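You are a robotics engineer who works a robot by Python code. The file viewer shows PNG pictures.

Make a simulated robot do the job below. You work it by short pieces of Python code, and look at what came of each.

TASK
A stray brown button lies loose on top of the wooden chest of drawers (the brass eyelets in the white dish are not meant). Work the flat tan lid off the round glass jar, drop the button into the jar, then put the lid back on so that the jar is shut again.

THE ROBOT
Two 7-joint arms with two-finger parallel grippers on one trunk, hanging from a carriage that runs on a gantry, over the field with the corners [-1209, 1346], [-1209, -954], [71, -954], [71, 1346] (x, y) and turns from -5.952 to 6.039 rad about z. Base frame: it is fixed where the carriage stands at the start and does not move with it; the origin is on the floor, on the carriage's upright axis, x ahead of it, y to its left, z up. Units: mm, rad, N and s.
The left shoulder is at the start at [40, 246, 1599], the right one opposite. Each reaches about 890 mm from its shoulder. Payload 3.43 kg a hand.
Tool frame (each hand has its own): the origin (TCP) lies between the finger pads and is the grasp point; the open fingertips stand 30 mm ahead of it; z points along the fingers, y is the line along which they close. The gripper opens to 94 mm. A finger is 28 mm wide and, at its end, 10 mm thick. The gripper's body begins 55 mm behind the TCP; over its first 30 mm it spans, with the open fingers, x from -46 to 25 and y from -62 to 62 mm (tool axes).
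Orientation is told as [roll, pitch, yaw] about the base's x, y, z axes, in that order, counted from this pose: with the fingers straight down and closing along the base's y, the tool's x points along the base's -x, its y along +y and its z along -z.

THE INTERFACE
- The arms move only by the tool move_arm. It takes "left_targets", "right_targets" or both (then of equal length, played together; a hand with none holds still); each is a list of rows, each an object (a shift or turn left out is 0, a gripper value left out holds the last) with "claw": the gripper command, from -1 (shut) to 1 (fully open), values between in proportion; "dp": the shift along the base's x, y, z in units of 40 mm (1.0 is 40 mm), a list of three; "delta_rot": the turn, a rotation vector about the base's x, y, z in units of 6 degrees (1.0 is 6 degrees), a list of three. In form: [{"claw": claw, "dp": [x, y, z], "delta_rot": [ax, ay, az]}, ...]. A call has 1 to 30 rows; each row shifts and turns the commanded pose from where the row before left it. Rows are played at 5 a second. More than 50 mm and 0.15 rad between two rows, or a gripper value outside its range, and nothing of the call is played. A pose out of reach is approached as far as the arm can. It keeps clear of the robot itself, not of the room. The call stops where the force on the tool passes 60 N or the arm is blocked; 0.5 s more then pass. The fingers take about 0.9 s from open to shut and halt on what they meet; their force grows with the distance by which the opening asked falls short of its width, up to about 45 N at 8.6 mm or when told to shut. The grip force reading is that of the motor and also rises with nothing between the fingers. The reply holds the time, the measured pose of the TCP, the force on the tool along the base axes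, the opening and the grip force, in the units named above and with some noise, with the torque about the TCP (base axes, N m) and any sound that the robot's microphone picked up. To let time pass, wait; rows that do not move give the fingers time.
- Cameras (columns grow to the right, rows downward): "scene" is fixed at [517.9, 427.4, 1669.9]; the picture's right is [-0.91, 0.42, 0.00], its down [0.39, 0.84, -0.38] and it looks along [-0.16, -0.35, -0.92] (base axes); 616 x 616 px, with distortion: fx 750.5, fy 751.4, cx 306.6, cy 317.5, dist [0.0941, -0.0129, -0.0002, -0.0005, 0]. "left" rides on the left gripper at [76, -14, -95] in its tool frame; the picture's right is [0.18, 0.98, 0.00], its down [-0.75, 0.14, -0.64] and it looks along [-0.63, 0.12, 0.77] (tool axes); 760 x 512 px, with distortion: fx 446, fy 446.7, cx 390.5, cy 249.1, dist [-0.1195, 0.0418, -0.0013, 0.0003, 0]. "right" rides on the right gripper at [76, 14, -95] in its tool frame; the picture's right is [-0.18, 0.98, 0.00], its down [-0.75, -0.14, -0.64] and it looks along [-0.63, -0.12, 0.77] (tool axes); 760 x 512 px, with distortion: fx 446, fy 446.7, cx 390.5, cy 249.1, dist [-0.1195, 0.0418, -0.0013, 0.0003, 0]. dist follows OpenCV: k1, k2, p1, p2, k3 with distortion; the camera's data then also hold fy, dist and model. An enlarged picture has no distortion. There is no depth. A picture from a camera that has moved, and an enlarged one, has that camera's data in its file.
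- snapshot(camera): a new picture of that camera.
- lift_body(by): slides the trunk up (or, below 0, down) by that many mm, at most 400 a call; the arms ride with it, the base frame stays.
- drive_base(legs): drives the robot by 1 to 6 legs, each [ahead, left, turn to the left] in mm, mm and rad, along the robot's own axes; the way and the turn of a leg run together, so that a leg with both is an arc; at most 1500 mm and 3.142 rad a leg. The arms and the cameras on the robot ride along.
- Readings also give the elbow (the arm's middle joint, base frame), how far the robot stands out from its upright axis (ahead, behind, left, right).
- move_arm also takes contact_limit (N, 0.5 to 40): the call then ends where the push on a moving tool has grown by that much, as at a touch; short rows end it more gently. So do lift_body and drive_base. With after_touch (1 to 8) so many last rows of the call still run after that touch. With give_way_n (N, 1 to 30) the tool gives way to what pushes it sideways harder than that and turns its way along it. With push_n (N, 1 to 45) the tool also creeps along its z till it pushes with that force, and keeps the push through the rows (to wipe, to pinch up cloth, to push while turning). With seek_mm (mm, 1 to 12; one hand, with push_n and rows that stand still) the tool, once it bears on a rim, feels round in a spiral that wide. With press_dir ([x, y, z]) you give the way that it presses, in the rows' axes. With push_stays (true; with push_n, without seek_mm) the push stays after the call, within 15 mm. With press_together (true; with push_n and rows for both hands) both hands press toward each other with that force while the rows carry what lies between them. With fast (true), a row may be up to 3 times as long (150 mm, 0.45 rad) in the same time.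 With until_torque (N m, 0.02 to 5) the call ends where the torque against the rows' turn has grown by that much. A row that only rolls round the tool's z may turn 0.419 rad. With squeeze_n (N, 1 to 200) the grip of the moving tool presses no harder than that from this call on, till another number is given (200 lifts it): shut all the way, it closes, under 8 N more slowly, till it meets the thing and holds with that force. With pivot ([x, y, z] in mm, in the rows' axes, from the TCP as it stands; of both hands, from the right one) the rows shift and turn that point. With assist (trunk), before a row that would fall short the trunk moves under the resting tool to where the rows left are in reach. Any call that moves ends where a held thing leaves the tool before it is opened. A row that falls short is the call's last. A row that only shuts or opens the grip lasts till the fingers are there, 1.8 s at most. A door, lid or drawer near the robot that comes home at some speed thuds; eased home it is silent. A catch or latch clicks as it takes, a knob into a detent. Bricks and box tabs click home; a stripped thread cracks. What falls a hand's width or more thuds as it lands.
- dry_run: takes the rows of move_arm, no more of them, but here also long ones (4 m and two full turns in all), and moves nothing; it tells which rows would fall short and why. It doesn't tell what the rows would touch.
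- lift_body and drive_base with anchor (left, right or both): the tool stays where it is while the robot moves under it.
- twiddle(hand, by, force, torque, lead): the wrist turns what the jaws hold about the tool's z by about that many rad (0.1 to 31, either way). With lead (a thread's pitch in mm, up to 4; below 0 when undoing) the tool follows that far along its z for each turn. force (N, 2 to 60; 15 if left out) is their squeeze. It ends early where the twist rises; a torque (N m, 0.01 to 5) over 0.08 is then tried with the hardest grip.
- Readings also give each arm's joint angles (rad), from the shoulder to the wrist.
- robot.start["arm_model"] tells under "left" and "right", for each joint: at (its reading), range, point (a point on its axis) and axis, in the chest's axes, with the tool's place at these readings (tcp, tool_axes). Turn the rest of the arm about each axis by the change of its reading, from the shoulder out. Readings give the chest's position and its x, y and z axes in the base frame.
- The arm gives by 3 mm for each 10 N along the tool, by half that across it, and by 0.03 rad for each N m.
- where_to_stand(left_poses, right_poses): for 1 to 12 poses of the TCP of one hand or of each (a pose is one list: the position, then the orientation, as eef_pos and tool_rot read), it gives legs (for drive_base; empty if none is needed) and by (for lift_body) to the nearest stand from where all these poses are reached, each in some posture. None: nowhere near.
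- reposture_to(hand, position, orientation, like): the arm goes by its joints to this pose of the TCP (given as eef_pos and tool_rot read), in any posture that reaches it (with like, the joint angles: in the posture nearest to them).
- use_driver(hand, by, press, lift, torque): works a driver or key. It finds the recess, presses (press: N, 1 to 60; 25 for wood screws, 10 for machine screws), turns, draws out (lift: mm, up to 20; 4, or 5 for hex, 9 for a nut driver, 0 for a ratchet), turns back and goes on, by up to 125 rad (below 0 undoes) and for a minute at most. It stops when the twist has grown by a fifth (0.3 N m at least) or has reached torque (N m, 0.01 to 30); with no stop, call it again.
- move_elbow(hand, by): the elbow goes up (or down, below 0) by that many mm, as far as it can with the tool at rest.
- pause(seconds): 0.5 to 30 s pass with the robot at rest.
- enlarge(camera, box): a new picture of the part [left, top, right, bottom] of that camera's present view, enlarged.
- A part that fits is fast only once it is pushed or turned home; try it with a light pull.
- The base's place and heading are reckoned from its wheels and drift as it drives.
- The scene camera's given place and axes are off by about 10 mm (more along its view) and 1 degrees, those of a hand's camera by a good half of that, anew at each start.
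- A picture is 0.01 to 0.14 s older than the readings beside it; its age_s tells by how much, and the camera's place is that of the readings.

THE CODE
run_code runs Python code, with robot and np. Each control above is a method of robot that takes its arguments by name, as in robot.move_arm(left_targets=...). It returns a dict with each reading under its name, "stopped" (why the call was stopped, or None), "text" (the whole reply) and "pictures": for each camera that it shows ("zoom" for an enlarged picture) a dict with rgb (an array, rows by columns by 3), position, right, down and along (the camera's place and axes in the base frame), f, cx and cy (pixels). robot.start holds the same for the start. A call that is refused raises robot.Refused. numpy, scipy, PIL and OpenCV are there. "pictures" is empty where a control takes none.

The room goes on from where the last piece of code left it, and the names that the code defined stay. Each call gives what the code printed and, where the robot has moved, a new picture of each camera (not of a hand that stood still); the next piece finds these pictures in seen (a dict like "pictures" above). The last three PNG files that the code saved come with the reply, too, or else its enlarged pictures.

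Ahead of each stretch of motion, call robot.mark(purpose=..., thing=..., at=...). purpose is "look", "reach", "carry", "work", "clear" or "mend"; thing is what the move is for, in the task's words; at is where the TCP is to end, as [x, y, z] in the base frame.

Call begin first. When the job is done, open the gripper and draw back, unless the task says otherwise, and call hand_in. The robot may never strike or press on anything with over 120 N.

Request:
begin()

```text
The code runs in /workdir/runs/start0.
time: 0.0
left_eef_pos: [374.4, 367.8, 1108.0]
left_tool_rot: [0.0, 0.001, 0.0]
left_contact_force: [0.4, 0.0, -0.1]
left_wrist_torque: [0.01, 0.0, 0.01]
left_grip_width: 93.8
left_finger_force: 0.0
left_joint angles: [-0.099, -0.031, 0.34, 1.873, 0.017, -1.768, -0.358]
left_elbow: [35.9, 247.9, 1259.7]
right_eef_pos: [461.3, 42.3, 1186.5]
right_tool_rot: [0.001, 0.0, 0.001]
right_contact_force: [0.2, -0.6, 0.0]
right_wrist_torque: [-0.02, -0.01, -0.03]
right_grip_width: 94.0
right_finger_force: 0.1
right_joint angles: [0.372, -0.171, -0.696, 1.473, 0.368, -1.885, 0.354]
right_elbow: [182.3, -167.7, 1301.1]
trunk travel left (down, up): [-752.0, 29.0]
robot x, y, heading: [0.2, 1.9, -0.004]
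stands out: [511.0, 94.0, 430.0, 312.0]
chest position: [0.1, -0.1, 1599.5]
chest axes: [[1.0, 0.0, 0.0], [0.0, 1.0, 0.0], [0.0, 0.0, 1.0]]
at 0 s; pictures: scene, right, left
```

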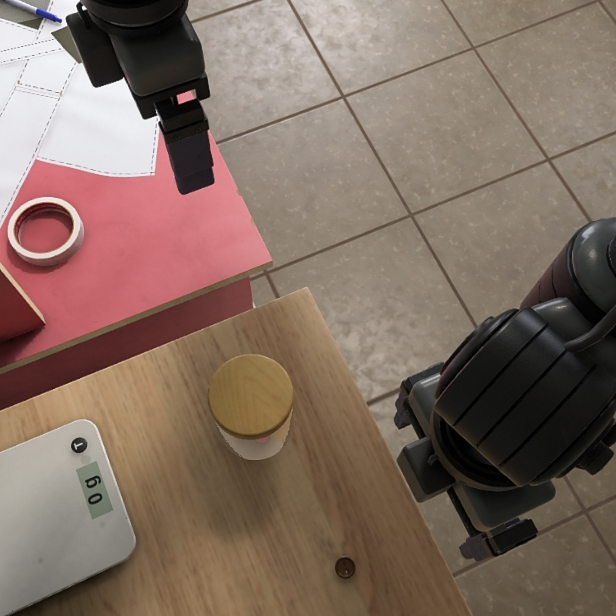

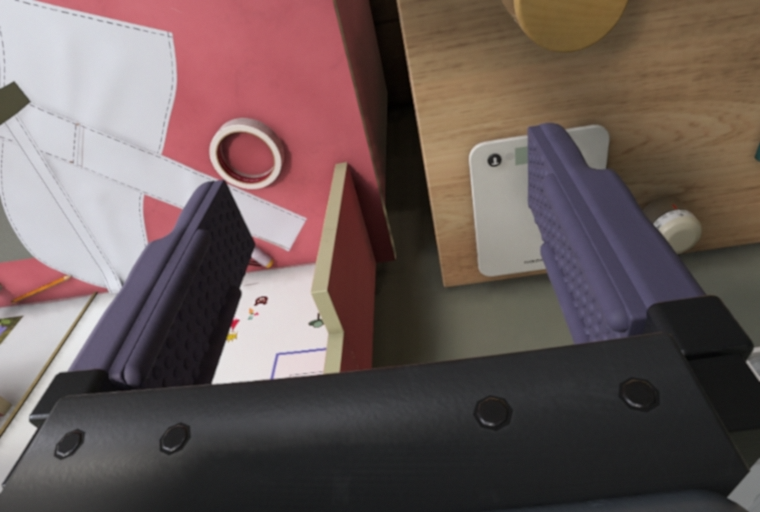

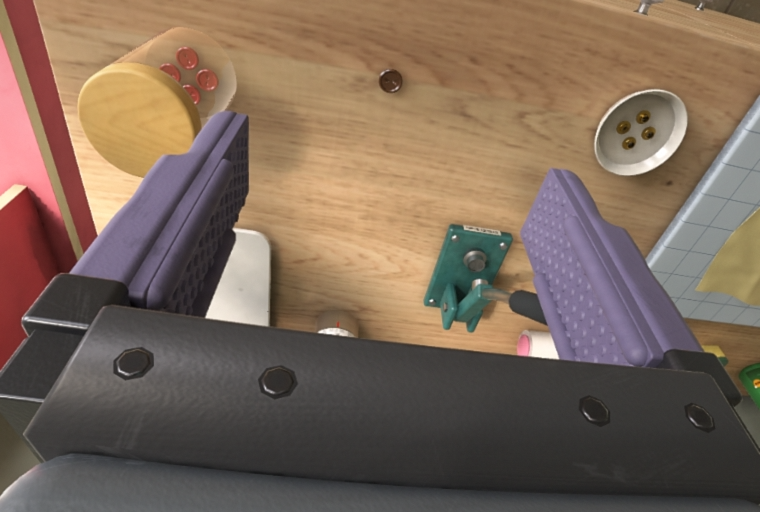

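```python
s=robot.start
print(s.keys())
for k,v in s.items():
    if k not in('pictures','text'): print(k,v)
for c,p in s['pictures'].items():
    print(c,{k:(v if k!='rgb' else v.shape) for k,v in p.items()})
z1=robot.enlarge(camera='scene',box=[180,335,320,475])
print(z1['text'])
print({k:(v if k!='rgb' else v.shape) for k,v in z1['pictures']['zoom'].items()})
z2=robot.enlarge(camera='left',box=[60,10,260,190])
z3=robot.enlarge(camera='scene',box=[305,530,385,610])
```

```text
dict_keys(['stopped', 'text', 'time', 'left_eef_pos', 'left_tool_rot', 'left_contact_force', 'left_wrist_torque', 'left_grip_width', 'left_finger_force', 'left_joint angles', 'left_elbow', 'right_eef_pos', 'right_tool_rot', 'right_contact_force', 'right_wrist_torque', 'right_grip_width', 'right_finger_force', 'right_joint angles', 'right_elbow', 'trunk travel left (down, up)', 'robot x, y, heading', 'stands out', 'chest position', 'chest axes', 'pictures', 'arm_model'])
stopped None
time 0.0
left_eef_pos [374.4, 367.8, 1108.0]
left_tool_rot [0.0, 0.001, 0.0]
left_contact_force [0.4, 0.0, -0.1]
left_wrist_torque [0.01, 0.0, 0.01]
left_grip_width 93.8
left_finger_force 0.0
left_joint angles [-0.099, -0.031, 0.34, 1.873, 0.017, -1.768, -0.358]
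left_elbow [35.9, 247.9, 1259.7]
right_eef_pos [461.3, 42.3, 1186.5]
right_tool_rot [0.001, 0.0, 0.001]
right_contact_force [0.2, -0.6, 0.0]
right_wrist_torque [-0.02, -0.01, -0.03]
right_grip_width 94.0
right_finger_force 0.1
right_joint angles [0.372, -0.171, -0.696, 1.473, 0.368, -1.885, 0.354]
right_elbow [182.3, -167.7, 1301.1]
trunk travel left (down, up) [-752.0, 29.0]
robot x, y, heading [0.2, 1.9, -0.004]
stands out [511.0, 94.0, 430.0, 312.0]
chest position [0.1, -0.1, 1599.5]
chest axes [[1.0, 0.0, 0.0], [0.0, 1.0, 0.0], [0.0, 0.0, 1.0]]
arm_model {'left': {'at': [-0.10018, -0.03194, 0.34034, 1.87239, 0.0171, -1.76732, -0.35849], 'range': [[-1.15192, 2.96706], [-0.40143, 2.56563], [-2.56563, 2.56563], [0.03491, 2.51327], [-1.46608, 1.46608], [-2.00713, 2.00713], [-3.00197, 3.00197]], 'point': [[40.0, 173.2, 0.0], [40.0, 246.2, 0.0], [29.8, 242.9, -101.1], [35.4, 245.8, -340.2], [302.8, 340.8, -315.6], [374.6, 367.7, -300.3], [374.6, 367.7, -355.3]], 'axis': [[0.0, -1.0, 0.0], [0.995, 0.0, -0.0999], [0.0999, 0.032, 0.9945], [0.3351, -0.9422, -0.0034], [-0.1828, -0.0685, 0.9807], [0.3509, -0.9364, 0.0], [0.0, 0.0, 1.0]], 'slides': [False, False, False, False, False, False, False], 'tcp': [374.6, 367.7, -490.3], 'tool_axes': [[-1.0, -0.0001, 0.0], [-0.0001, 1.0, 0.0], [0.0, 0.0, -1.0]]}, 'right': {'at': [0.37158, -0.17087, -0.69621, 1.47236, 0.36844, -1.88478, 0.35448], 'range': [[-1.15192, 2.96706], [-0.40143, 2.56563], [-2.56563, 2.56563], [0.03491, 2.51327], [-1.46608, 1.46608], [-2.00713, 2.00713], [-3.00197, 3.00197]], 'point': [[40.0, -173.2, 0.0], [40.0, -246.2, 0.0], [76.4, -228.9, -93.3], [182.3, -168.8, -299.2], [391.6, 17.3, -247.3], [461.3, 43.1, -223.2], [461.3, 43.1, -278.2]], 'axis': [[0.0, -1.0, 0.0], [-0.9318, 0.0, -0.3631], [0.3578, 0.1701, -0.9182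], [0.6449, -0.7561, 0.1112], [0.2897, 0.1072, -0.9511], [0.347, -0.9379, -0.0001], [0.0001, 0.0001, -1.0]], 'slides': [False, False, False, False, False, False, False], 'tcp': [461.3, 43.1, -413.2], 'tool_axes': [[-1.0, 0.0001, -0.0001], [0.0001, 1.0, 0.0001], [0.0001, 0.0001, -1.0]]}}
scene {'position': array([ 517.9,  427.4, 1669.9]), 'right': array([-0.9066,  0.422 ,  0.    ]), 'down': array([ 0.3898,  0.8374, -0.3831]), 'along': array([-0.1617, -0.3474, -0.9237]), 'f': 750.5, 'cx': 306.6, 'cy': 317.5, 'fy': 751.4, 'dist': array([ 0.0941, -0.0129, -0.0002, -0.0005,  0.    ]), 'model': 'radial', 'age_s': 0.032, 'rgb': (616, 616, 3)}
right {'position': array([ 384.3,   56.3, 1280.9]), 'right': array([ 1.840e-01,  9.829e-01, -8.000e-04]), 'down': array([ 0.7537, -0.1406,  0.642 ]), 'along': array([ 0.6309, -0.1187, -0.7668]), 'f': 446.0, 'cx': 390.5, 'cy': 249.1, 'fy': 446.7, 'dist': array([-0.1195,  0.0418, -0.0013,  0.0003,  0.    ]), 'model': 'radial', 'age_s': 0.044, 'rgb': (512, 760, 3)}
left {'position': array([ 297.7,  351.8, 1203.1]), 'right': array([-0.183 ,  0.9831,  0.0014]), 'down': array([0.7547, 0.1395, 0.6411]), 'along': array([ 0.63  ,  0.1183, -0.7675]), 'f': 446.0, 'cx': 390.5, 'cy': 249.1, 'fy': 446.7, 'dist': array([-0.1195,  0.0418, -0.0013,  0.0003,  0.    ]), 'model': 'radial', 'age_s': 0.035, 'rgb': (512, 760, 3)}
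4.41 times; it has an f, cx and cy of its own
{'position': array([ 517.9,  427.4, 1669.9]), 'right': array([-0.9066,  0.422 ,  0.    ]), 'down': array([ 0.3898,  0.8374, -0.3831]), 'along': array([-0.1617, -0.3474, -0.9237]), 'f': 3311.1, 'cx': 556.6, 'cy': -76.2, 'age_s': 0.032, 'rgb': (616, 616, 3)}
at 0 s; pictures: 002_zoom.png, 003_zoom.png, 004_zoom.png
```

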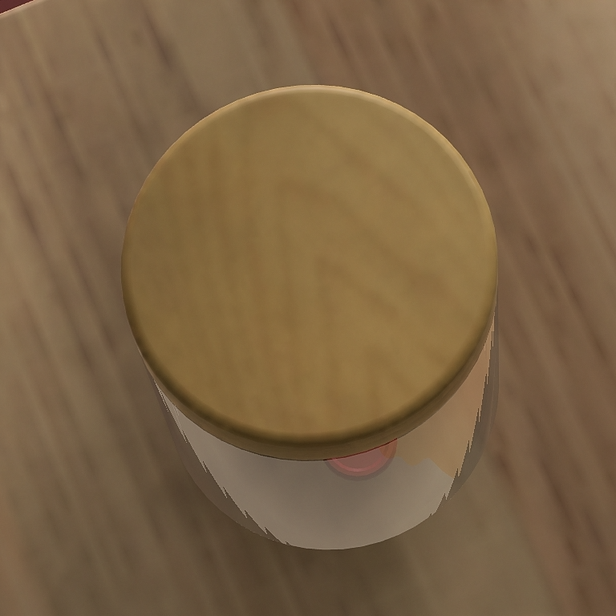

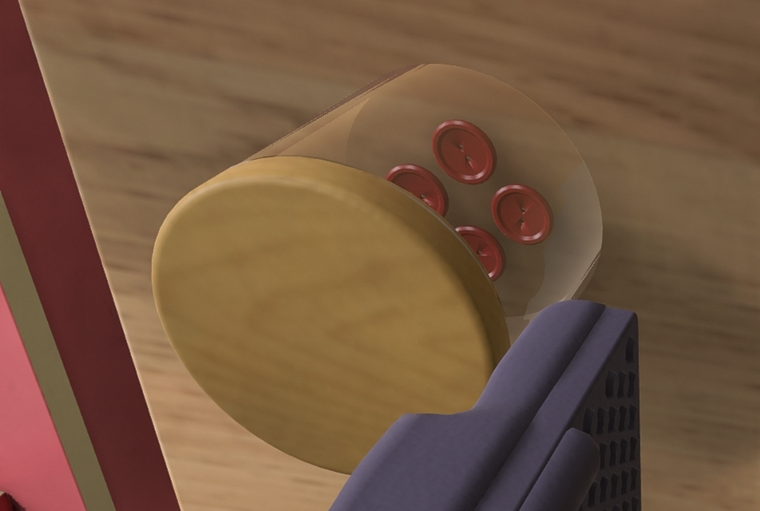

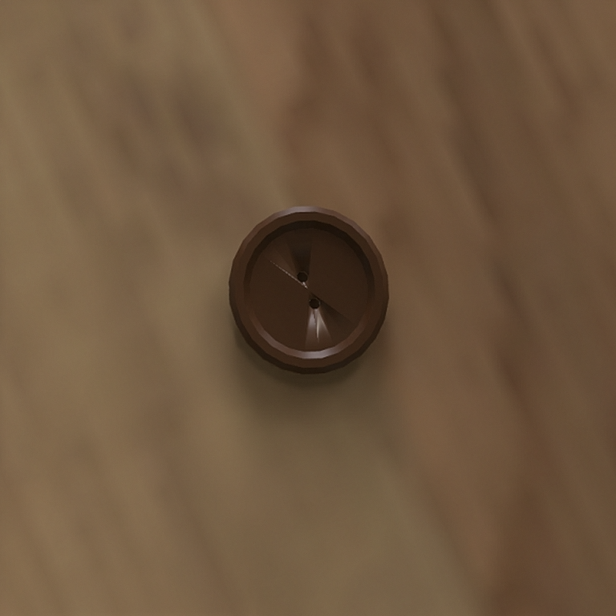

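```python
import cv2
from PIL import Image
from scipy.spatial.transform import Rotation as Rot
from scipy.optimize import least_squares
np.set_printoptions(precision=3,suppress=True)
def ray(p,u,v):
    K=np.array([[p['f'],0,p['cx']],[0,p.get('fy',p['f']),p['cy']],[0,0,1.]])
    d=p.get('dist',None)
    if d is None: d=np.zeros(5)
    x,y=cv2.undistortPointsIter(np.array([[[u,v]]],float),K,np.array(d,float),None,None,(3,100,1e-9))[0,0]
    r=x*np.array(p['right'])+y*np.array(p['down'])+np.array(p['along'])
    return np.array(p['position'],float),r/np.linalg.norm(r)
def proj(p,X):
    X=np.atleast_2d(X)-np.array(p['position'])
    c=np.stack([X@p['right'],X@p['down'],X@p['along']],1)
    K=np.array([[p['f'],0,p['cx']],[0,p.get('fy',p['f']),p['cy']],[0,0,1.]])
    d=p.get('dist',None)
    if d is None: d=np.zeros(5)
    return cv2.projectPoints(c,np.zeros(3),np.zeros(3),K,np.array(d,float))[0][:,0]
def tri(*rs):
    A=np.zeros((3,3));b=np.zeros(3)
    for o,r in rs:
        M=np.eye(3)-np.outer(r,r);A+=M;b+=M@o
    X=np.linalg.solve(A,b)
    return X,[np.linalg.norm(np.cross(X-o,r)) for o,r in rs]
def onz(p,u,v,z):
    o,r=ray(p,u,v);return o+r*(z-o[2])/r[2]
P0=s['pictures']
Z1=z1['pictures']['zoom'];Z2=z2['pictures']['zoom'];Z3=z3['pictures']['zoom']
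print('button',tri(ray(Z3,309,288),ray(P0['left'],390,81)))
print('T knob',tri(ray(P0['scene'],79,445),ray(P0['right'],494,160)))
print('lid',tri(ray(Z1,309,262),ray(Z2,322,330)))
Z4=robot.enlarge(camera='left',box=[350,55,430,109])['pictures']['zoom']
Z5=robot.enlarge(camera='right',box=[470,0,650,120])['pictures']['zoom']
Z6=robot.enlarge(camera='right',box=[440,110,640,245])['pictures']['zoom']
```

```text
button (array([448.797, 381.754, 754.26 ]), [np.float64(1.7159611380762905), np.float64(1.7159611380762485)])
T knob (array([672.61 , 131.889, 789.549]), [np.float64(2.1978187800614966), np.float64(2.1978187800616094)])
lid (array([472.447, 184.265, 883.488]), [np.float64(3.539762005144638), np.float64(3.5397620051446035)])
at 0 s; pictures: 005_zoom.png, 006_zoom.png, 007_zoom.png
```

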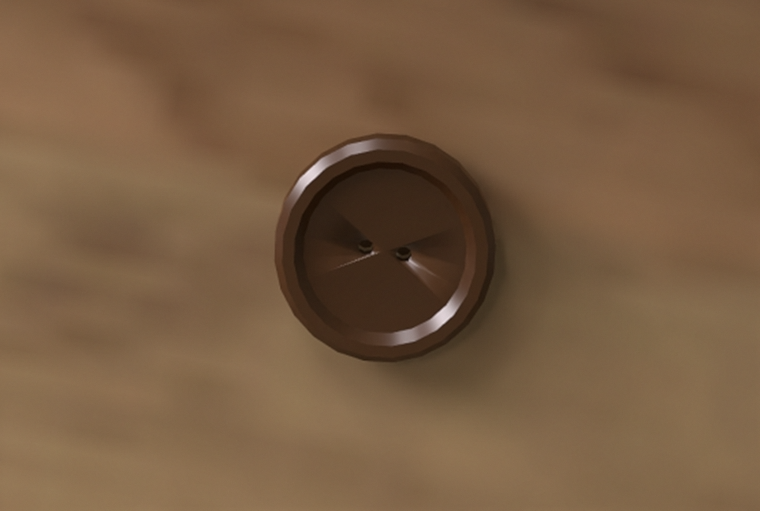

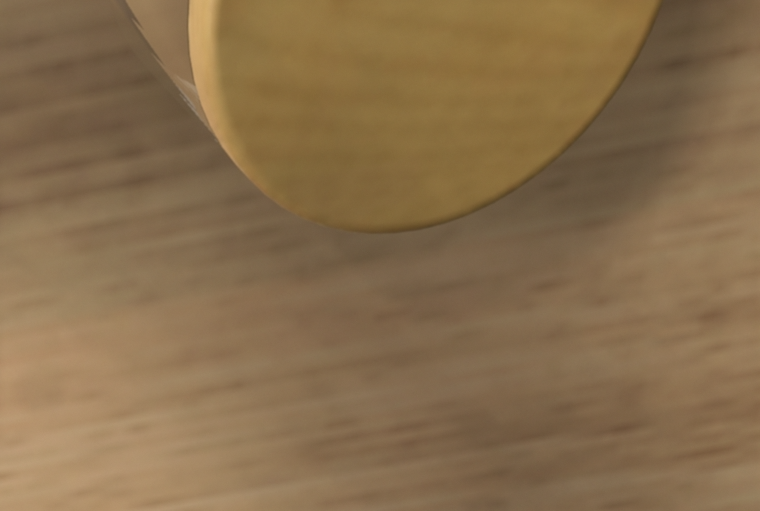

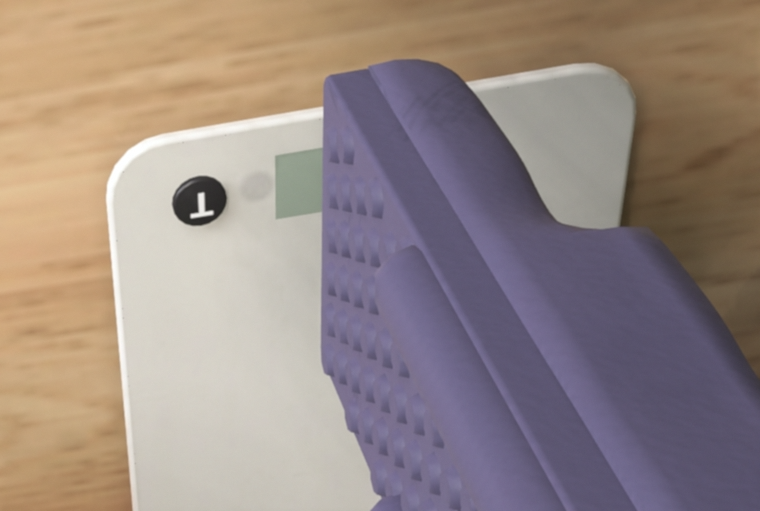

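```python
def tiles(cam,W,H,nx,ny,ymax=None):
    out=[]
    w=W/nx;h=H/ny
    for j in range(ny):
        for i in range(nx):
            if ymax and j*h>=ymax: continue
            out.append(robot.enlarge(camera=cam,box=[int(i*w),int(j*h),int((i+1)*w),int((j+1)*h)])['pictures']['zoom'])
    return out
T0={'scene':tiles('scene',616,616,3,3),'left':tiles('left',760,512,3,3,340),'right':tiles('right',760,512,3,3,340)}
def ortho(ps,z,x0,x1,y0,y1,sc=1.5):
    xs=np.arange(x1,x0,-1/sc);ys=np.arange(y1,y0,-1/sc)
    Y,X=np.meshgrid(ys,xs)
    pts=np.stack([X.ravel(),Y.ravel(),np.full(X.size,z)],1)
    out=np.zeros(X.shape+(3,),np.uint8)
    for p in ps:
        uv=proj(p,pts).astype(np.float32).reshape(X.shape+(2,))
        im=cv2.remap(p['rgb'],uv[...,0],uv[...,1],cv2.INTER_LINEAR)
        h,w=p['rgb'].shape[:2]
        m=(uv[...,0]>=0)&(uv[...,0]<w-1)&(uv[...,1]>=0)&(uv[...,1]<h-1)
        out[m]=im[m]
    return out
O={c:ortho([P0[c]]+T0[c],770,300,900,-50,750,1.2) for c in T0}
for c in O: Image.fromarray(O[c]).save(f'o_{c}.png')
```

```text
at 0 s; pictures: o_scene.png, o_left.png, o_right.png
```

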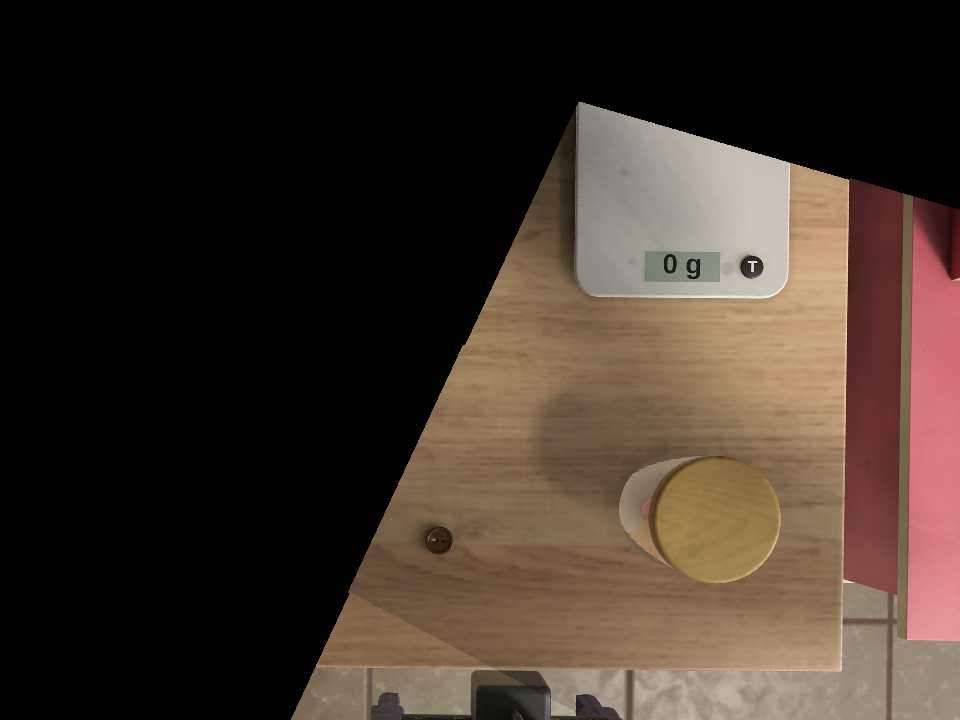

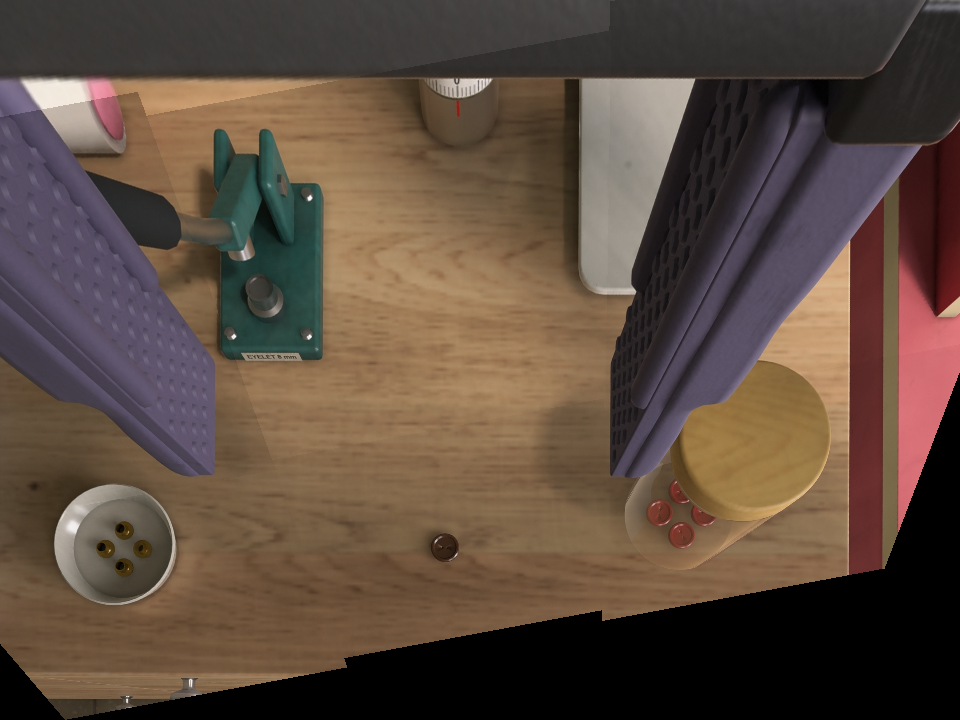

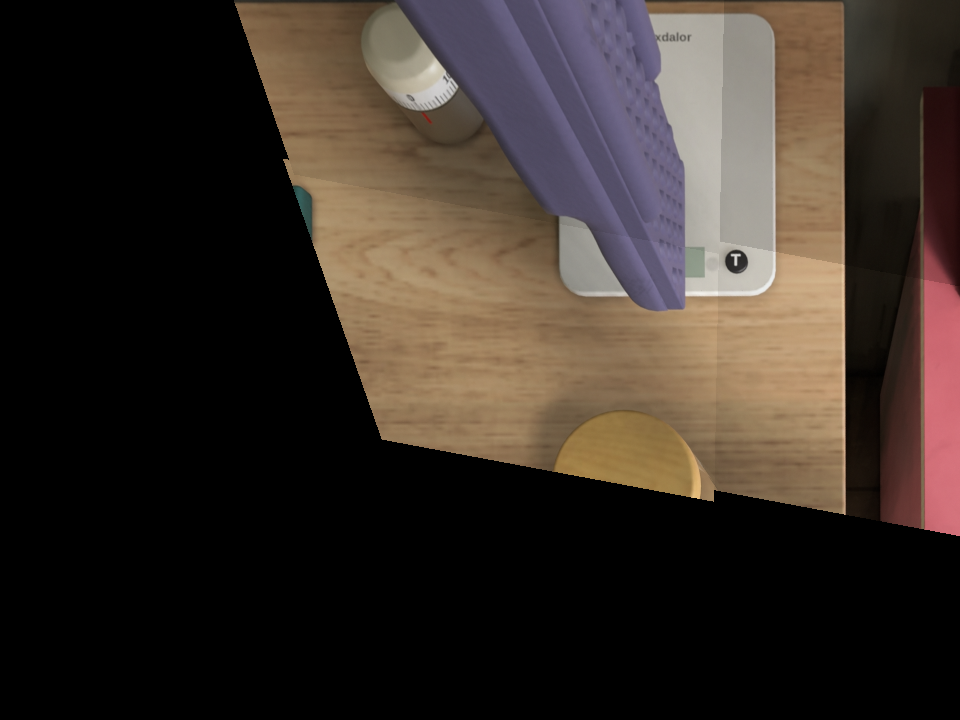

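```python
def hp(im):
    g=cv2.cvtColor(im,cv2.COLOR_RGB2GRAY).astype(np.float32)
    g=np.log(g+5)
    return cv2.GaussianBlur(g,(0,0),1.2)-cv2.GaussianBlur(g,(0,0),7)
def woodmask(im):
    h=cv2.cvtColor(im,cv2.COLOR_RGB2HSV)
    return ((h[...,0]>7)&(h[...,0]<22)&(h[...,1]>60)&(h[...,1]<140)&(h[...,2]>60)).astype(np.uint8)
def match(A,B,r=28,sr=22,step=30,thr=0.8):
    a,b=hp(A),hp(B);ma,mb=woodmask(A),woodmask(B)
    ma=cv2.erode(ma,np.ones((13,13)));mb=cv2.erode(mb,np.ones((13,13)))
    out=[]
    H,W=a.shape
    for y in range(r+sr,H-r-sr,step):
        for x in range(r+sr,W-r-sr,step):
            if ma[y-r:y+r+1,x-r:x+r+1].mean()<0.995 or mb[y-r:y+r+1,x-r:x+r+1].mean()<0.97: continue
            res=cv2.matchTemplate(b[y-r-sr:y+r+sr+1,x-r-sr:x+r+sr+1],a[y-r:y+r+1,x-r:x+r+1],cv2.TM_CCOEFF_NORMED)
            _,mx,_,(i,j)=cv2.minMaxLoc(res)
            if mx<thr or i in(0,2*sr) or j in (0,2*sr): continue
            di=0.5*(res[j,i-1]-res[j,i+1])/(res[j,i-1]-2*res[j,i]+res[j,i+1]);dj=0.5*(res[j-1,i]-res[j+1,i])/(res[j-1,i]-2*res[j,i]+res[j+1,i])
            out.append((x,y,x+i+di-sr,y+j+dj-sr,mx))
    return np.array(out)
def o2w(u,v,z=770,x1=900,y1=750,sc=1.2): return np.stack([x1-np.array(v)/sc,y1-np.array(u)/sc,np.full(np.shape(u),z,float)],-1)
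M={}
for a,b in [('scene','left'),('scene','right'),('left','right')]:
    m=match(O[a],O[b]);print(a,b,len(m),np.median(m[:,2:4]-m[:,:2],0),np.std(m[:,2:4]-m[:,:2],0))
    M[a,b]=(proj(P0[a],o2w(m[:,0],m[:,1])),proj(P0[b],o2w(m[:,2],m[:,3])))
Z7=robot.enlarge(camera='scene',box=[120,70,250,200])['pictures']['zoom']
Z8=robot.enlarge(camera='scene',box=[380,370,580,570])['pictures']['zoom']
for Zk,hand,n in((Z7,'right','a'),(Z8,'left','b')):
    im=Zk['rgb'].copy();t=np.array(s[hand+'_eef_pos'])
    for dy in(-57,-47,47,57):
        for dx in(-14,14):
            for dz in (-30,):
                u,v=proj(Zk,t+[dx,dy,dz])[0];cv2.circle(im,(int(u),int(v)),3,(0,255,0),-1)
    Image.fromarray(im).save(n+'.png')
```

```text
scene left 29 [5.271 7.975] [0.513 0.453]
scene right 26 [-2.108  4.651] [0.554 1.284]
left right 40 [-7.791 -2.324] [1.146 0.533]
at 0 s; pictures: a.png, b.png
```

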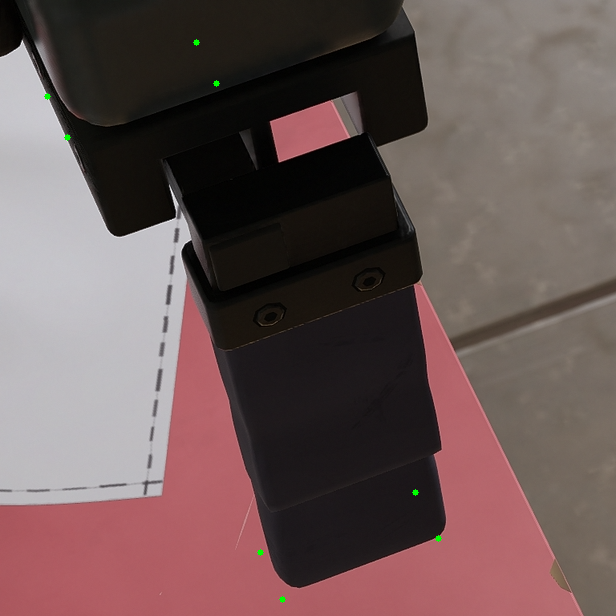

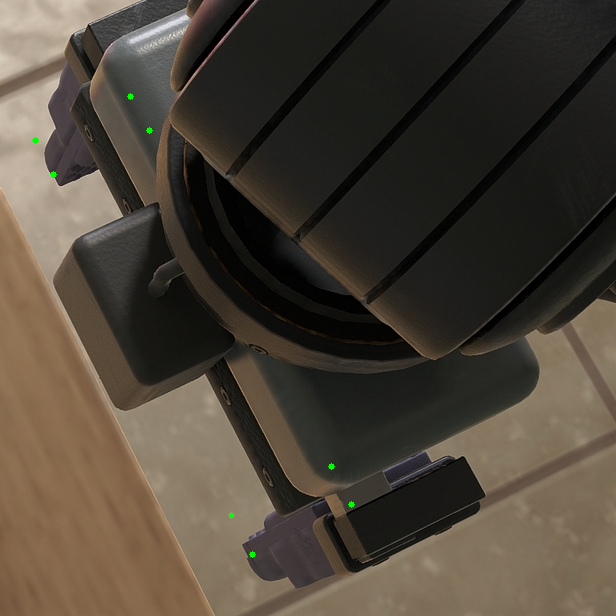

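```python
from scipy.spatial import ConvexHull
def adj(p,e):
    q=dict(p);R=Rot.from_rotvec(e[3:]).as_matrix()
    q['position']=np.array(p['position'])+e[:3]
    for k in('right','down','along'): q[k]=R@np.array(p[k])
    return q
th=np.linspace(0,2*np.pi,180,endpoint=False)
def circ(x,y,z,r): return np.stack([x+r*np.cos(th),y+r*np.sin(th),np.full(th.size,z)],1)
def sild(p,pts3,uv):
    h=ConvexHull(proj(p,pts3));return (np.array(uv,float)@h.equations[:,:2].T+h.equations[:,2]).max(1)
def lidpts(x,y,zt,r,t,b=2.0): return np.vstack([circ(x,y,zt,r-b),circ(x,y,zt-b*0.3,r-b*0.3),circ(x,y,zt-b,r),circ(x,y,zt-t,r)])
def lidcont(Z,smin=125):
    h=cv2.cvtColor(cv2.GaussianBlur(Z['rgb'],(0,0),0.7),cv2.COLOR_RGB2HSV)
    m=((h[...,0]>=15)&(h[...,0]<=25)&(h[...,1]>smin)).astype(np.uint8)
    m=cv2.morphologyEx(m,cv2.MORPH_OPEN,np.ones((5,5)))
    c=max(cv2.findContours(m,cv2.RETR_EXTERNAL,cv2.CHAIN_APPROX_NONE)[0],key=cv2.contourArea)[:,0]
    return c
L1=[(309,85),(497,262),(122,265),(309,461),(250,451),(200,424),(150,366),(130,322),(138,191),(182,133),(240,97),(380,99),(437,134),(480,190),(489,335),(450,402),(400,438)]
L2=[(152,270),(163,219),(200,185),(246,162),(290,156),(340,162),(385,178),(440,217),(485,272),(505,320),(163,325),(195,380),(245,430),(300,461),(345,474)]
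L5=[(189,10),(191,65),(203,115),(225,155),(270,200),(320,224),(385,233),(450,222),(520,187),(590,125),(635,60),(660,5)]
J2=[(246,160),(330,111),(420,66),(470,69),(530,100),(575,150),(600,205),(602,250),(585,285)]
J1=[(497,300),(498,385),(478,465),(420,525),(330,549),(250,533),(195,485),(160,405)]
def res(v):
    E={'scene':v[0:6],'left':v[6:12],'right':v[12:18]}
    zt,x,y,zl,r,t,rj=v[18:25]
    out=[]
    for c in E:
        k=1 if c=='scene' else .55
        out+=list(E[c][:3]/(7*k))+list(E[c][3:]/(0.011*k))
    for (a,b),(ua,ub) in M.items():
        pa,pb=adj(P0[a],E[a]),adj(P0[b],E[b])
        for i in range(len(ua)):
            out+=list((onz(pa,*ua[i],zt)-onz(pb,*ub[i],zt))[:2]/0.4)
    lp=lidpts(x,y,zl,r,t)
    out+=list(sild(adj(Z1,E['scene']),lp,L1)/1.5)+list(sild(adj(Z2,E['left']),lp,L2)/1.5)+list(sild(adj(Z5,E['right']),lp,L5)/1.5)
    jp=np.vstack([circ(x,y,zt,rj),circ(x,y,zl-t,rj)])
    out+=list(sild(adj(Z2,E['left']),jp,J2)/3)+list(sild(adj(Z1,E['scene']),jp,J1)/4)
    return np.array(out)
v0=np.r_[np.zeros(18),775,472,184,885,45,12,44]
f=least_squares(res,v0,x_scale=np.r_[[1,1,1,.002,.002,.002]*3,np.ones(7)],loss='soft_l1',diff_step=None)
print(f.x[:18].reshape(3,6),f.x[18:],f.cost)
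print(np.sqrt(np.diag(np.linalg.inv(f.jac.T@f.jac)))[18:])
print(f.fun[-61:])
E0={'scene':f.x[0:6],'left':f.x[6:12],'right':f.x[12:18]}
print('button',onz(adj(Z3,E0['scene']),309,288,f.x[18]+3),onz(adj(Z4,E0['left']),385,249,f.x[18]+3),np.linalg.norm(onz(adj(Z4,E0['left']),275,249,f.x[18]+3)-onz(adj(Z4,E0['left']),495,249,f.x[18]+3)))
```

```text
[[ 6.874 -5.054 -1.729  0.004  0.016  0.008]
 [-0.47   0.535  1.394  0.004 -0.001  0.004]
 [-1.054  0.722 -0.821 -0.002  0.001 -0.005]] [770.647 470.824 188.12  892.891  45.737  16.324  45.236] 33.93990960177789
[7.128 3.23  2.879 5.739 0.581 0.945 0.63 ]
[ 0.081  0.    -0.495  0.439 -0.224 -1.289 -1.782 -0.487  1.131  1.273
  1.458 -1.361 -1.774 -0.943  1.009  1.921  0.649 -0.333  1.424  0.737
 -0.216 -0.621  0.232  1.261  0.472 -0.384 -1.229 -0.706 -0.484  0.721
  0.61  -0.016 -1.547 -0.946  0.643  1.506  0.771 -0.881 -0.669  0.341
  0.249  0.196 -0.213 -0.248  0.312 -0.257 -0.655 -0.722 -1.25  -1.583
 -0.625  0.281  0.112  0.468  0.618  0.601  0.285 -0.392  0.512  0.612
  0.52 ]
button [443.115 382.152 773.647] [442.9   382.275 773.647] 23.30626184436206
at 0 s; pictures: none, as the robot has not moved
```

```python
R0=np.diag([-1.,1,-1])
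def Rm(rpy): return Rot.from_euler('xyz',rpy).as_matrix()@R0
ZT=771;JX,JY=471,188;ZL=893
def holdpose(yaw,a=np.radians(20),d=18,h=80,back=0):
    rpy=[0,-(np.pi/2-a),yaw];u=np.array([np.cos(yaw),np.sin(yaw),0])
    p=np.array([JX,JY,ZT+h])-u*(d*np.cos(a)+back)
    return [float(x) for x in list(p)+rpy]
for yaw in(0,-0.35,-0.6):
    L=[holdpose(yaw),holdpose(yaw,back=70),[443,382,ZT+31,0,0,yaw],[JX,JY,ZT+170,0,0,yaw],[JX,JY,ZT+100,0,0,yaw]]
    Rr=[[JX,JY,ZL+17,0,0,0],[JX,JY,ZL+80,0,0,0],[JX,JY-170,ZL+80,0,0,0]]
    r=robot.where_to_stand(left_poses=L,right_poses=Rr);print(yaw,r['text'])
print(r.keys())
```

```text
0 legs: [[0.0, 75.0, 0.0], [0.0, 0.0, 0.262]]
by: -600.0
-0.35 legs: [[68.1, 150.0, 0.0], [0.0, 0.0, -0.262]]
by: -400.0
-0.6 legs: [[68.1, 150.0, 0.0], [0.0, 0.0, -0.262]]
by: -400.0
dict_keys(['stopped', 'text', 'legs', 'by', 'pictures'])
at 0 s; pictures: scene
```

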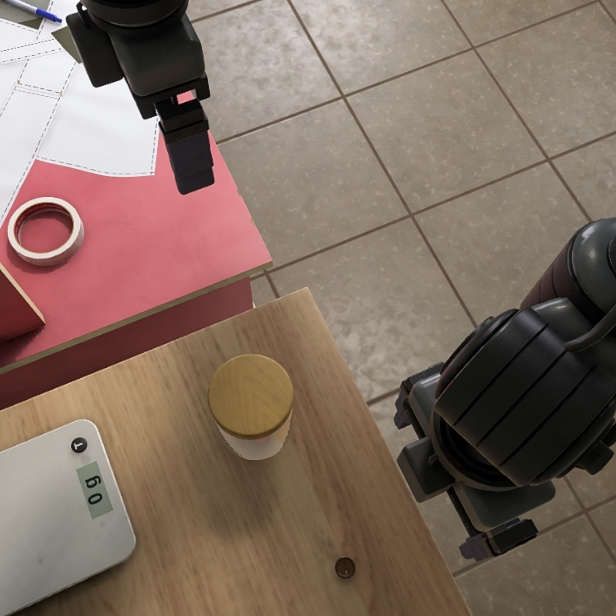

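```python
AM=s['arm_model']
def fk(hand,q):
    m=AM[hand];R=np.eye(3);t=np.zeros(3);pts=[]
    for i in range(7):
        p=np.array(m['point'][i]);a=np.array(m['axis'][i]);a=a/np.linalg.norm(a)
        pts.append(R@p+t)
        Ri=Rot.from_rotvec(a*(q[i]-m['at'][i])).as_matrix()
        t=R@(p-Ri@p)+t;R=R@Ri
    return R@np.array(m['tcp'])+t,R@np.array(m['tool_axes']).T,np.array(pts)
def ik(hand,pose,chest,hd=0,q0=None):
    m=AM[hand];rg=np.array(m['range']);Rc=Rot.from_euler('z',hd).as_matrix()
    p=Rc.T@(np.array(pose[:3])-chest);Rt=Rc.T@Rm(pose[3:])
    mid=rg.mean(1);hw=(rg[:,1]-rg[:,0])/2
    def r(q):
        t,R,_=fk(hand,q)
        return np.r_[(t-p),300*Rot.from_matrix(R@Rt.T).as_rotvec(),3*((q-mid)/hw)**4]
    f=least_squares(r,np.array(m['at']) if q0 is None else q0,bounds=(rg[:,0],rg[:,1]),max_nfev=60)
    q=f.x;pts=fk(hand,q)[2]@Rc.T+chest
    return q,np.linalg.norm(f.fun[:6]),np.min(hw-abs(q-mid)),pts
for chest in ([0,146,1300],[0,146,1380],[0,190,1320],[-60,146,1300]):
  for yaw in(-0.35,-0.7):
    print(chest,yaw)
    L=[holdpose(yaw),holdpose(yaw,back=70),[443,382,ZT+31,0,0,yaw],[JX,JY,ZT+170,0,0,yaw]]
    for P in L:
        q,e,mg,pts=ik('left',P,np.array(chest,float));print('  L',q.round(2),round(e,1),round(mg,2),pts[3].round(),pts[5].round())
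  for P in [[JX,JY,ZL+17,0,0,0],[JX,JY-170,ZL+80,0,0,0]]:
        q,e,mg,pts=ik('right',P,np.array(chest,float));print('  R',q.round(2),round(e,1),round(mg,2),pts[3].round(),pts[5].round())
```

```text
[0, 146, 1300] -0.35
  L [-0.09  0.38 -0.83  1.82  0.45 -0.34  0.22] 0.0 0.7 [ 30. 495. 976.] [287. 255. 916.]
  L [-0.3   0.44 -0.79  1.96  0.48 -0.27  0.14] 0.0 0.56 [-31. 517. 992.] [222. 279. 916.]
  L [ 0.05  0.06 -0.16  1.69  0.4  -1.75 -0.59] 0.0 0.26 [ 87. 408. 963.] [443. 382. 992.]
  L [ 0.3  -0.14 -0.42  1.71  0.   -2.01  0.09] 12.1 0.0 [165. 333. 989.] [ 469.  189. 1123.]
[0, 146, 1300] -0.7
  L [-0.07  0.48 -0.63  1.81 -0.1  -0.21  0.34] 0.0 0.71 [ 42. 533. 990.] [321. 314. 916.]
  L [-0.29  0.57 -0.51  1.94 -0.13 -0.14  0.32] 0.0 0.57 [ -16.  562. 1011.] [268. 359. 916.]
  L [ 0.05  0.06 -0.16  1.69  0.4  -1.75 -0.94] 0.0 0.26 [ 87. 408. 963.] [443. 382. 992.]
  L [ 0.3  -0.14 -0.42  1.71  0.   -2.01 -0.26] 12.1 0.0 [165. 333. 989.] [ 469.  189. 1123.]
  R [ 0.42 -0.17 -0.7   1.48  0.4  -1.94  0.33] 0.1 0.07 [ 196.  -22. 1008.] [ 471.  188. 1100.]
  R [ 0.23 -0.06 -0.26  1.87  0.   -2.01  0.27] 40.8 0.0 [147. -71. 978.] [ 462.   15. 1136.]
[0, 146, 1380] -0.35
  L [-0.03  0.34 -0.92  1.53  0.48 -0.15  0.33] 0.0 0.74 [  49.  481. 1052.] [287. 255. 916.]
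  L [-0.2   0.42 -0.9   1.67  0.53 -0.1   0.28] 0.0 0.82 [  -4.  509. 1063.] [222. 279. 916.]
  L [ 0.11  0.08  0.04  1.39 -0.86 -1.48  0.45] 0.0 0.48 [ 109.  420. 1048.] [443. 382. 992.]
  L [ 0.29 -0.06 -0.56  1.56  0.36 -1.86 -0.15] 0.0 0.15 [ 161.  355. 1064.] [ 471.  188. 1131.]
[0, 146, 1380] -0.7
  L [-0.05  0.39 -0.65  1.53 -0.09 -0.01  0.26] 0.0 0.79 [  48.  504. 1059.] [322. 314. 916.]
  L [-0.28  0.41 -0.44  1.66 -0.21  0.04  0.16] 0.0 0.81 [ -20.  515. 1068.] [268. 359. 916.]
  L [ 0.11  0.08  0.04  1.39 -0.86 -1.48  0.1 ] 0.0 0.48 [ 109.  420. 1048.] [443. 382. 992.]
  L [ 0.29 -0.06 -0.56  1.56  0.36 -1.86 -0.5 ] 0.0 0.15 [ 161.  355. 1064.] [ 471.  188. 1131.]
  R [ 0.34 -0.2  -0.63  1.32  0.29 -1.72  0.37] 0.0 0.2 [ 173.  -14. 1079.] [ 471.  188. 1100.]
  R [ 0.23  0.01 -0.36  1.75  0.24 -1.96  0.13] 0.1 0.04 [ 145.  -93. 1056.] [ 471.   18. 1163.]
[0, 190, 1320] -0.35
  L [ 0.01  0.31 -0.99  1.68  0.57 -0.33  0.24] 0.0 0.71 [ 59. 514. 989.] [287. 255. 916.]
  L [-0.19  0.38 -0.95  1.83  0.6  -0.26  0.14] 0.0 0.68 [ -3. 537. 998.] [222. 279. 916.]
  L [ 0.06  0.04 -0.27  1.62  0.47 -1.69 -0.55] 0.0 0.32 [ 92. 441. 984.] [443. 382. 992.]
  L [ 0.38 -0.12 -0.62  1.59  0.32 -1.99 -0.03] 0.1 0.02 [ 188.  379. 1019.] [ 471.  188. 1131.]
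[0, 190, 1320] -0.7
  L [-0.02  0.4  -0.75  1.71 -0.01 -0.21  0.29] 0.0 0.8 [ 57. 548. 999.] [322. 314. 916.]
  L [-0.21  0.5  -0.65  1.86 -0.03 -0.15  0.26] 0.0 0.66 [   0.  582. 1015.] [268. 359. 916.]
  L [ 0.06  0.04 -0.27  1.62  0.47 -1.69 -0.9 ] 0.0 0.32 [ 92. 441. 984.] [443. 382. 992.]
  L [ 0.38 -0.12 -0.62  1.59  0.32 -1.99 -0.38] 0.1 0.02 [ 188.  379. 1019.] [ 471.  188. 1131.]
  R [ 0.35 -0.11 -0.63  1.55  0.36 -1.91  0.28] 0.1 0.09 [ 179.   -1. 1014.] [ 471.  188. 1100.]
  R [ 0.2  -0.03 -0.17  1.88  0.   -2.01  0.17] 29.8 0.0 [137. -39. 994.] [ 463.   17. 1143.]
[-60, 146, 1300] -0.35
  L [ 0.07  0.36 -0.85  1.68  0.38 -0.37  0.33] 0.0 0.76 [ 24. 490. 977.] [287. 255. 916.]
  L [-0.17  0.39 -0.73  1.86  0.37 -0.32  0.21] 0.0 0.66 [-51. 503. 980.] [222. 279. 916.]
  L [ 0.23  0.03 -0.15  1.47  0.46 -1.71 -0.67] 0.0 0.3 [ 87. 397. 977.] [443. 382. 992.]
  L [ 0.5  -0.12 -0.48  1.47  0.32 -1.99 -0.16] 0.1 0.02 [ 164.  337. 1019.] [ 471.  188. 1131.]
[-60, 146, 1300] -0.7
  L [ 0.05  0.39 -0.57  1.65 -0.22 -0.2   0.35] 0.0 0.79 [ 23. 506. 982.] [322. 314. 916.]
  L [-0.16  0.46 -0.42  1.81 -0.29 -0.16  0.31] 0.0 0.71 [-41. 530. 989.] [268. 359. 916.]
  L [ 0.23  0.03 -0.15  1.47  0.45 -1.71 -1.01] 0.0 0.3 [ 87. 397. 977.] [443. 382. 992.]
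  L [ 0.5  -0.12 -0.48  1.47  0.32 -1.99 -0.51] 0.1 0.02 [ 164.  337. 1019.] [ 471.  188. 1131.]
  R [ 0.55 -0.26 -0.59  1.23  0.44 -1.85  0.21] 0.0 0.15 [ 172.    3. 1039.] [ 471.  188. 1100.]
  R [ 0.42 -0.1  -0.22  1.63  0.   -2.01  0.24] 23.7 0.0 [ 145.  -60. 1005.] [ 470.   18. 1148.]
at 0 s; pictures: none, as the robot has not moved
```

```python
robot.mark(purpose='reach',thing='tan lid of the glass jar',at=[461,188,1006])
r1=robot.drive_base(legs=[[0,146,0]]);print(r1['text'])
P1={c:robot.snapshot(camera=c)['pictures'][c] for c in('scene','left','right')}
T1={c:tiles(c,760,512,3,3,340) for c in('left','right')}
r2=robot.lift_body(by=-180);print(r2['text'])
P2={c:robot.snapshot(camera=c)['pictures'][c] for c in('scene','left','right')}
T2={c:tiles(c,760,512,3,3,340) for c in('left','right')}
Image.fromarray(np.vstack([P1['left']['rgb'],P1['right']['rgb']])).save('p1.png')
```

```text
time: 1.6
left_eef_pos: [374.1, 513.5, 1109.0]
left_tool_rot: [0.0, 0.001, 0.0]
left_contact_force: [-0.2, -0.1, -0.1]
left_wrist_torque: [-0.01, -0.01, 0.02]
left_grip_width: 93.8
left_finger_force: 0.1
left_joint angles: [-0.099, -0.031, 0.34, 1.873, 0.017, -1.768, -0.358]
left_elbow: [33.6, 393.0, 1257.8]
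right_eef_pos: [461.7, 188.1, 1185.2]
right_tool_rot: [0.001, 0.0, 0.001]
right_contact_force: [0.3, 0.1, -0.1]
right_wrist_torque: [0.0, 0.0, 0.02]
right_grip_width: 94.0
right_finger_force: 0.0
right_joint angles: [0.372, -0.171, -0.696, 1.473, 0.368, -1.885, 0.354]
right_elbow: [181.5, -21.8, 1300.3]
trunk travel left (down, up): [-752.0, 29.0]
robot x, y, heading: [-0.3, 144.0, -0.003]
stands out: [511.0, 94.0, 430.0, 312.0]
chest position: [-0.8, 147.0, 1599.2]
chest axes: [[1.0, 0.0001, 0.0], [-0.0001, 1.0, 0.0001], [0.0, -0.0001, 1.0]]
time: 4.4
left_eef_pos: [373.7, 513.9, 930.0]
left_tool_rot: [0.0, 0.001, 0.0]
left_contact_force: [-0.2, -0.1, 0.1]
left_wrist_torque: [-0.04, 0.06, -0.01]
left_grip_width: 93.8
left_finger_force: 0.1
left_joint angles: [-0.099, -0.031, 0.34, 1.874, 0.019, -1.77, -0.36]
left_elbow: [34.7, 394.1, 1079.1]
right_eef_pos: [461.4, 190.2, 1006.6]
right_tool_rot: [0.001, 0.0, 0.001]
right_contact_force: [0.9, 0.8, 0.7]
right_wrist_torque: [0.02, -0.02, -0.01]
right_grip_width: 94.0
right_finger_force: 0.1
right_joint angles: [0.37, -0.171, -0.693, 1.475, 0.36, -1.887, 0.361]
right_elbow: [183.5, -20.3, 1119.3]
trunk travel left (down, up): [-572.0, 209.0]
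robot x, y, heading: [0.0, 149.3, 0.0]
stands out: [511.0, 94.0, 430.0, 312.0]
chest position: [-0.1, 148.0, 1419.5]
chest axes: [[1.0, 0.0001, 0.0], [-0.0001, 1.0, 0.0], [0.0, 0.0, 1.0]]
at 4 s; pictures: scene, right, left, p1.png
```

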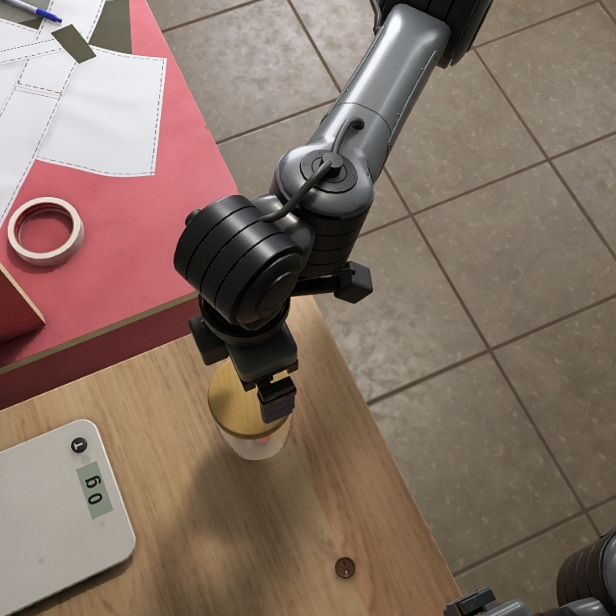

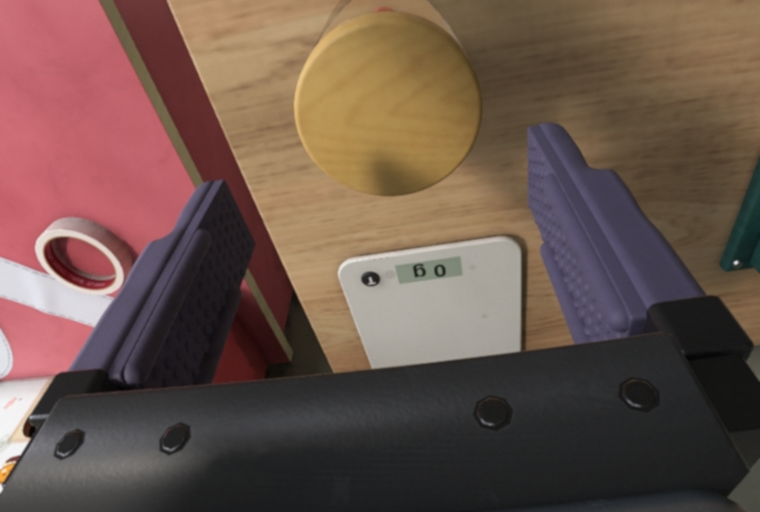

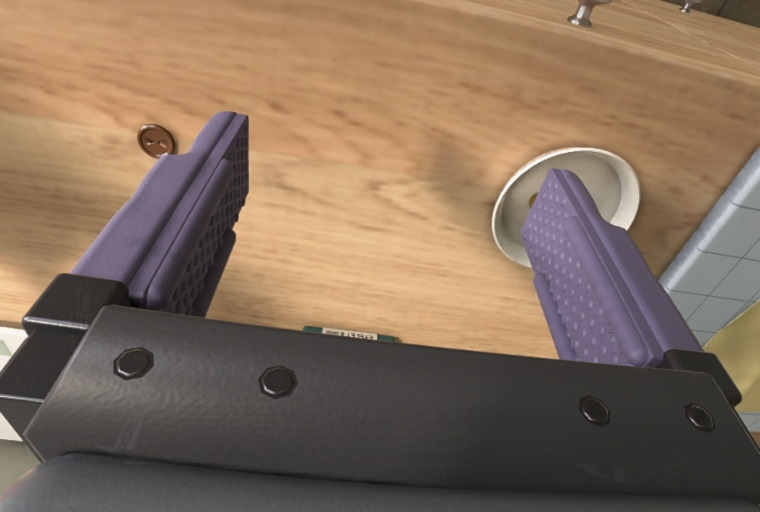

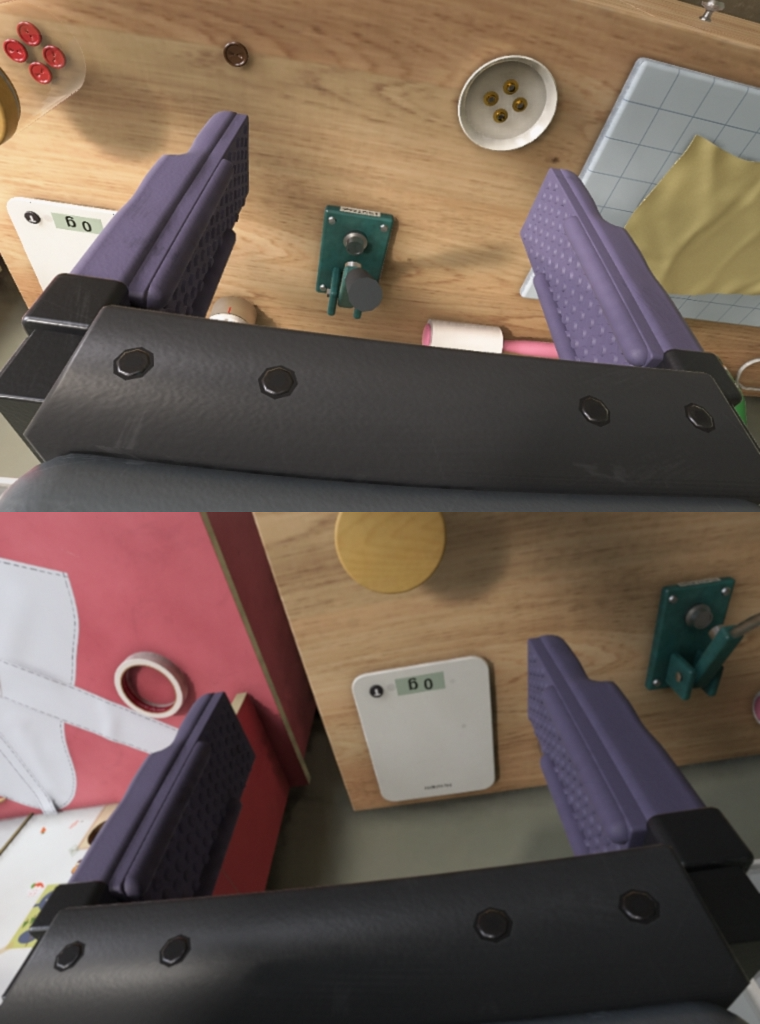

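```python
sn=[robot.snapshot(camera='right') for i in range(4)]
print(sn[0].keys());print([x['pictures']['right']['position'] for x in sn],[t['position'] for t in T2['right']])
ZR2=robot.enlarge(camera='right',box=[230,0,550,215])['pictures']['zoom']
ZRa=robot.enlarge(camera='right',box=[130,165,350,313])['pictures']['zoom']
ZRb=robot.enlarge(camera='right',box=[450,110,670,258])['pictures']['zoom']
```

```text
dict_keys(['stopped', 'text', 'taken', 'pictures'])
[array([ 384.8,  204.5, 1101. ]), array([ 384.8,  204.5, 1101. ]), array([ 384.8,  204.5, 1101. ]), array([ 384.8,  204.5, 1101. ])] [array([ 384.8,  204.5, 1101. ]), array([ 384.8,  204.5, 1101. ]), array([ 384.8,  204.5, 1101. ]), array([ 384.8,  204.5, 1101. ]), array([ 384.8,  204.5, 1101. ]), array([ 384.8,  204.5, 1101. ])]
at 4 s; pictures: 072_zoom.png, 073_zoom.png, 074_zoom.png
```

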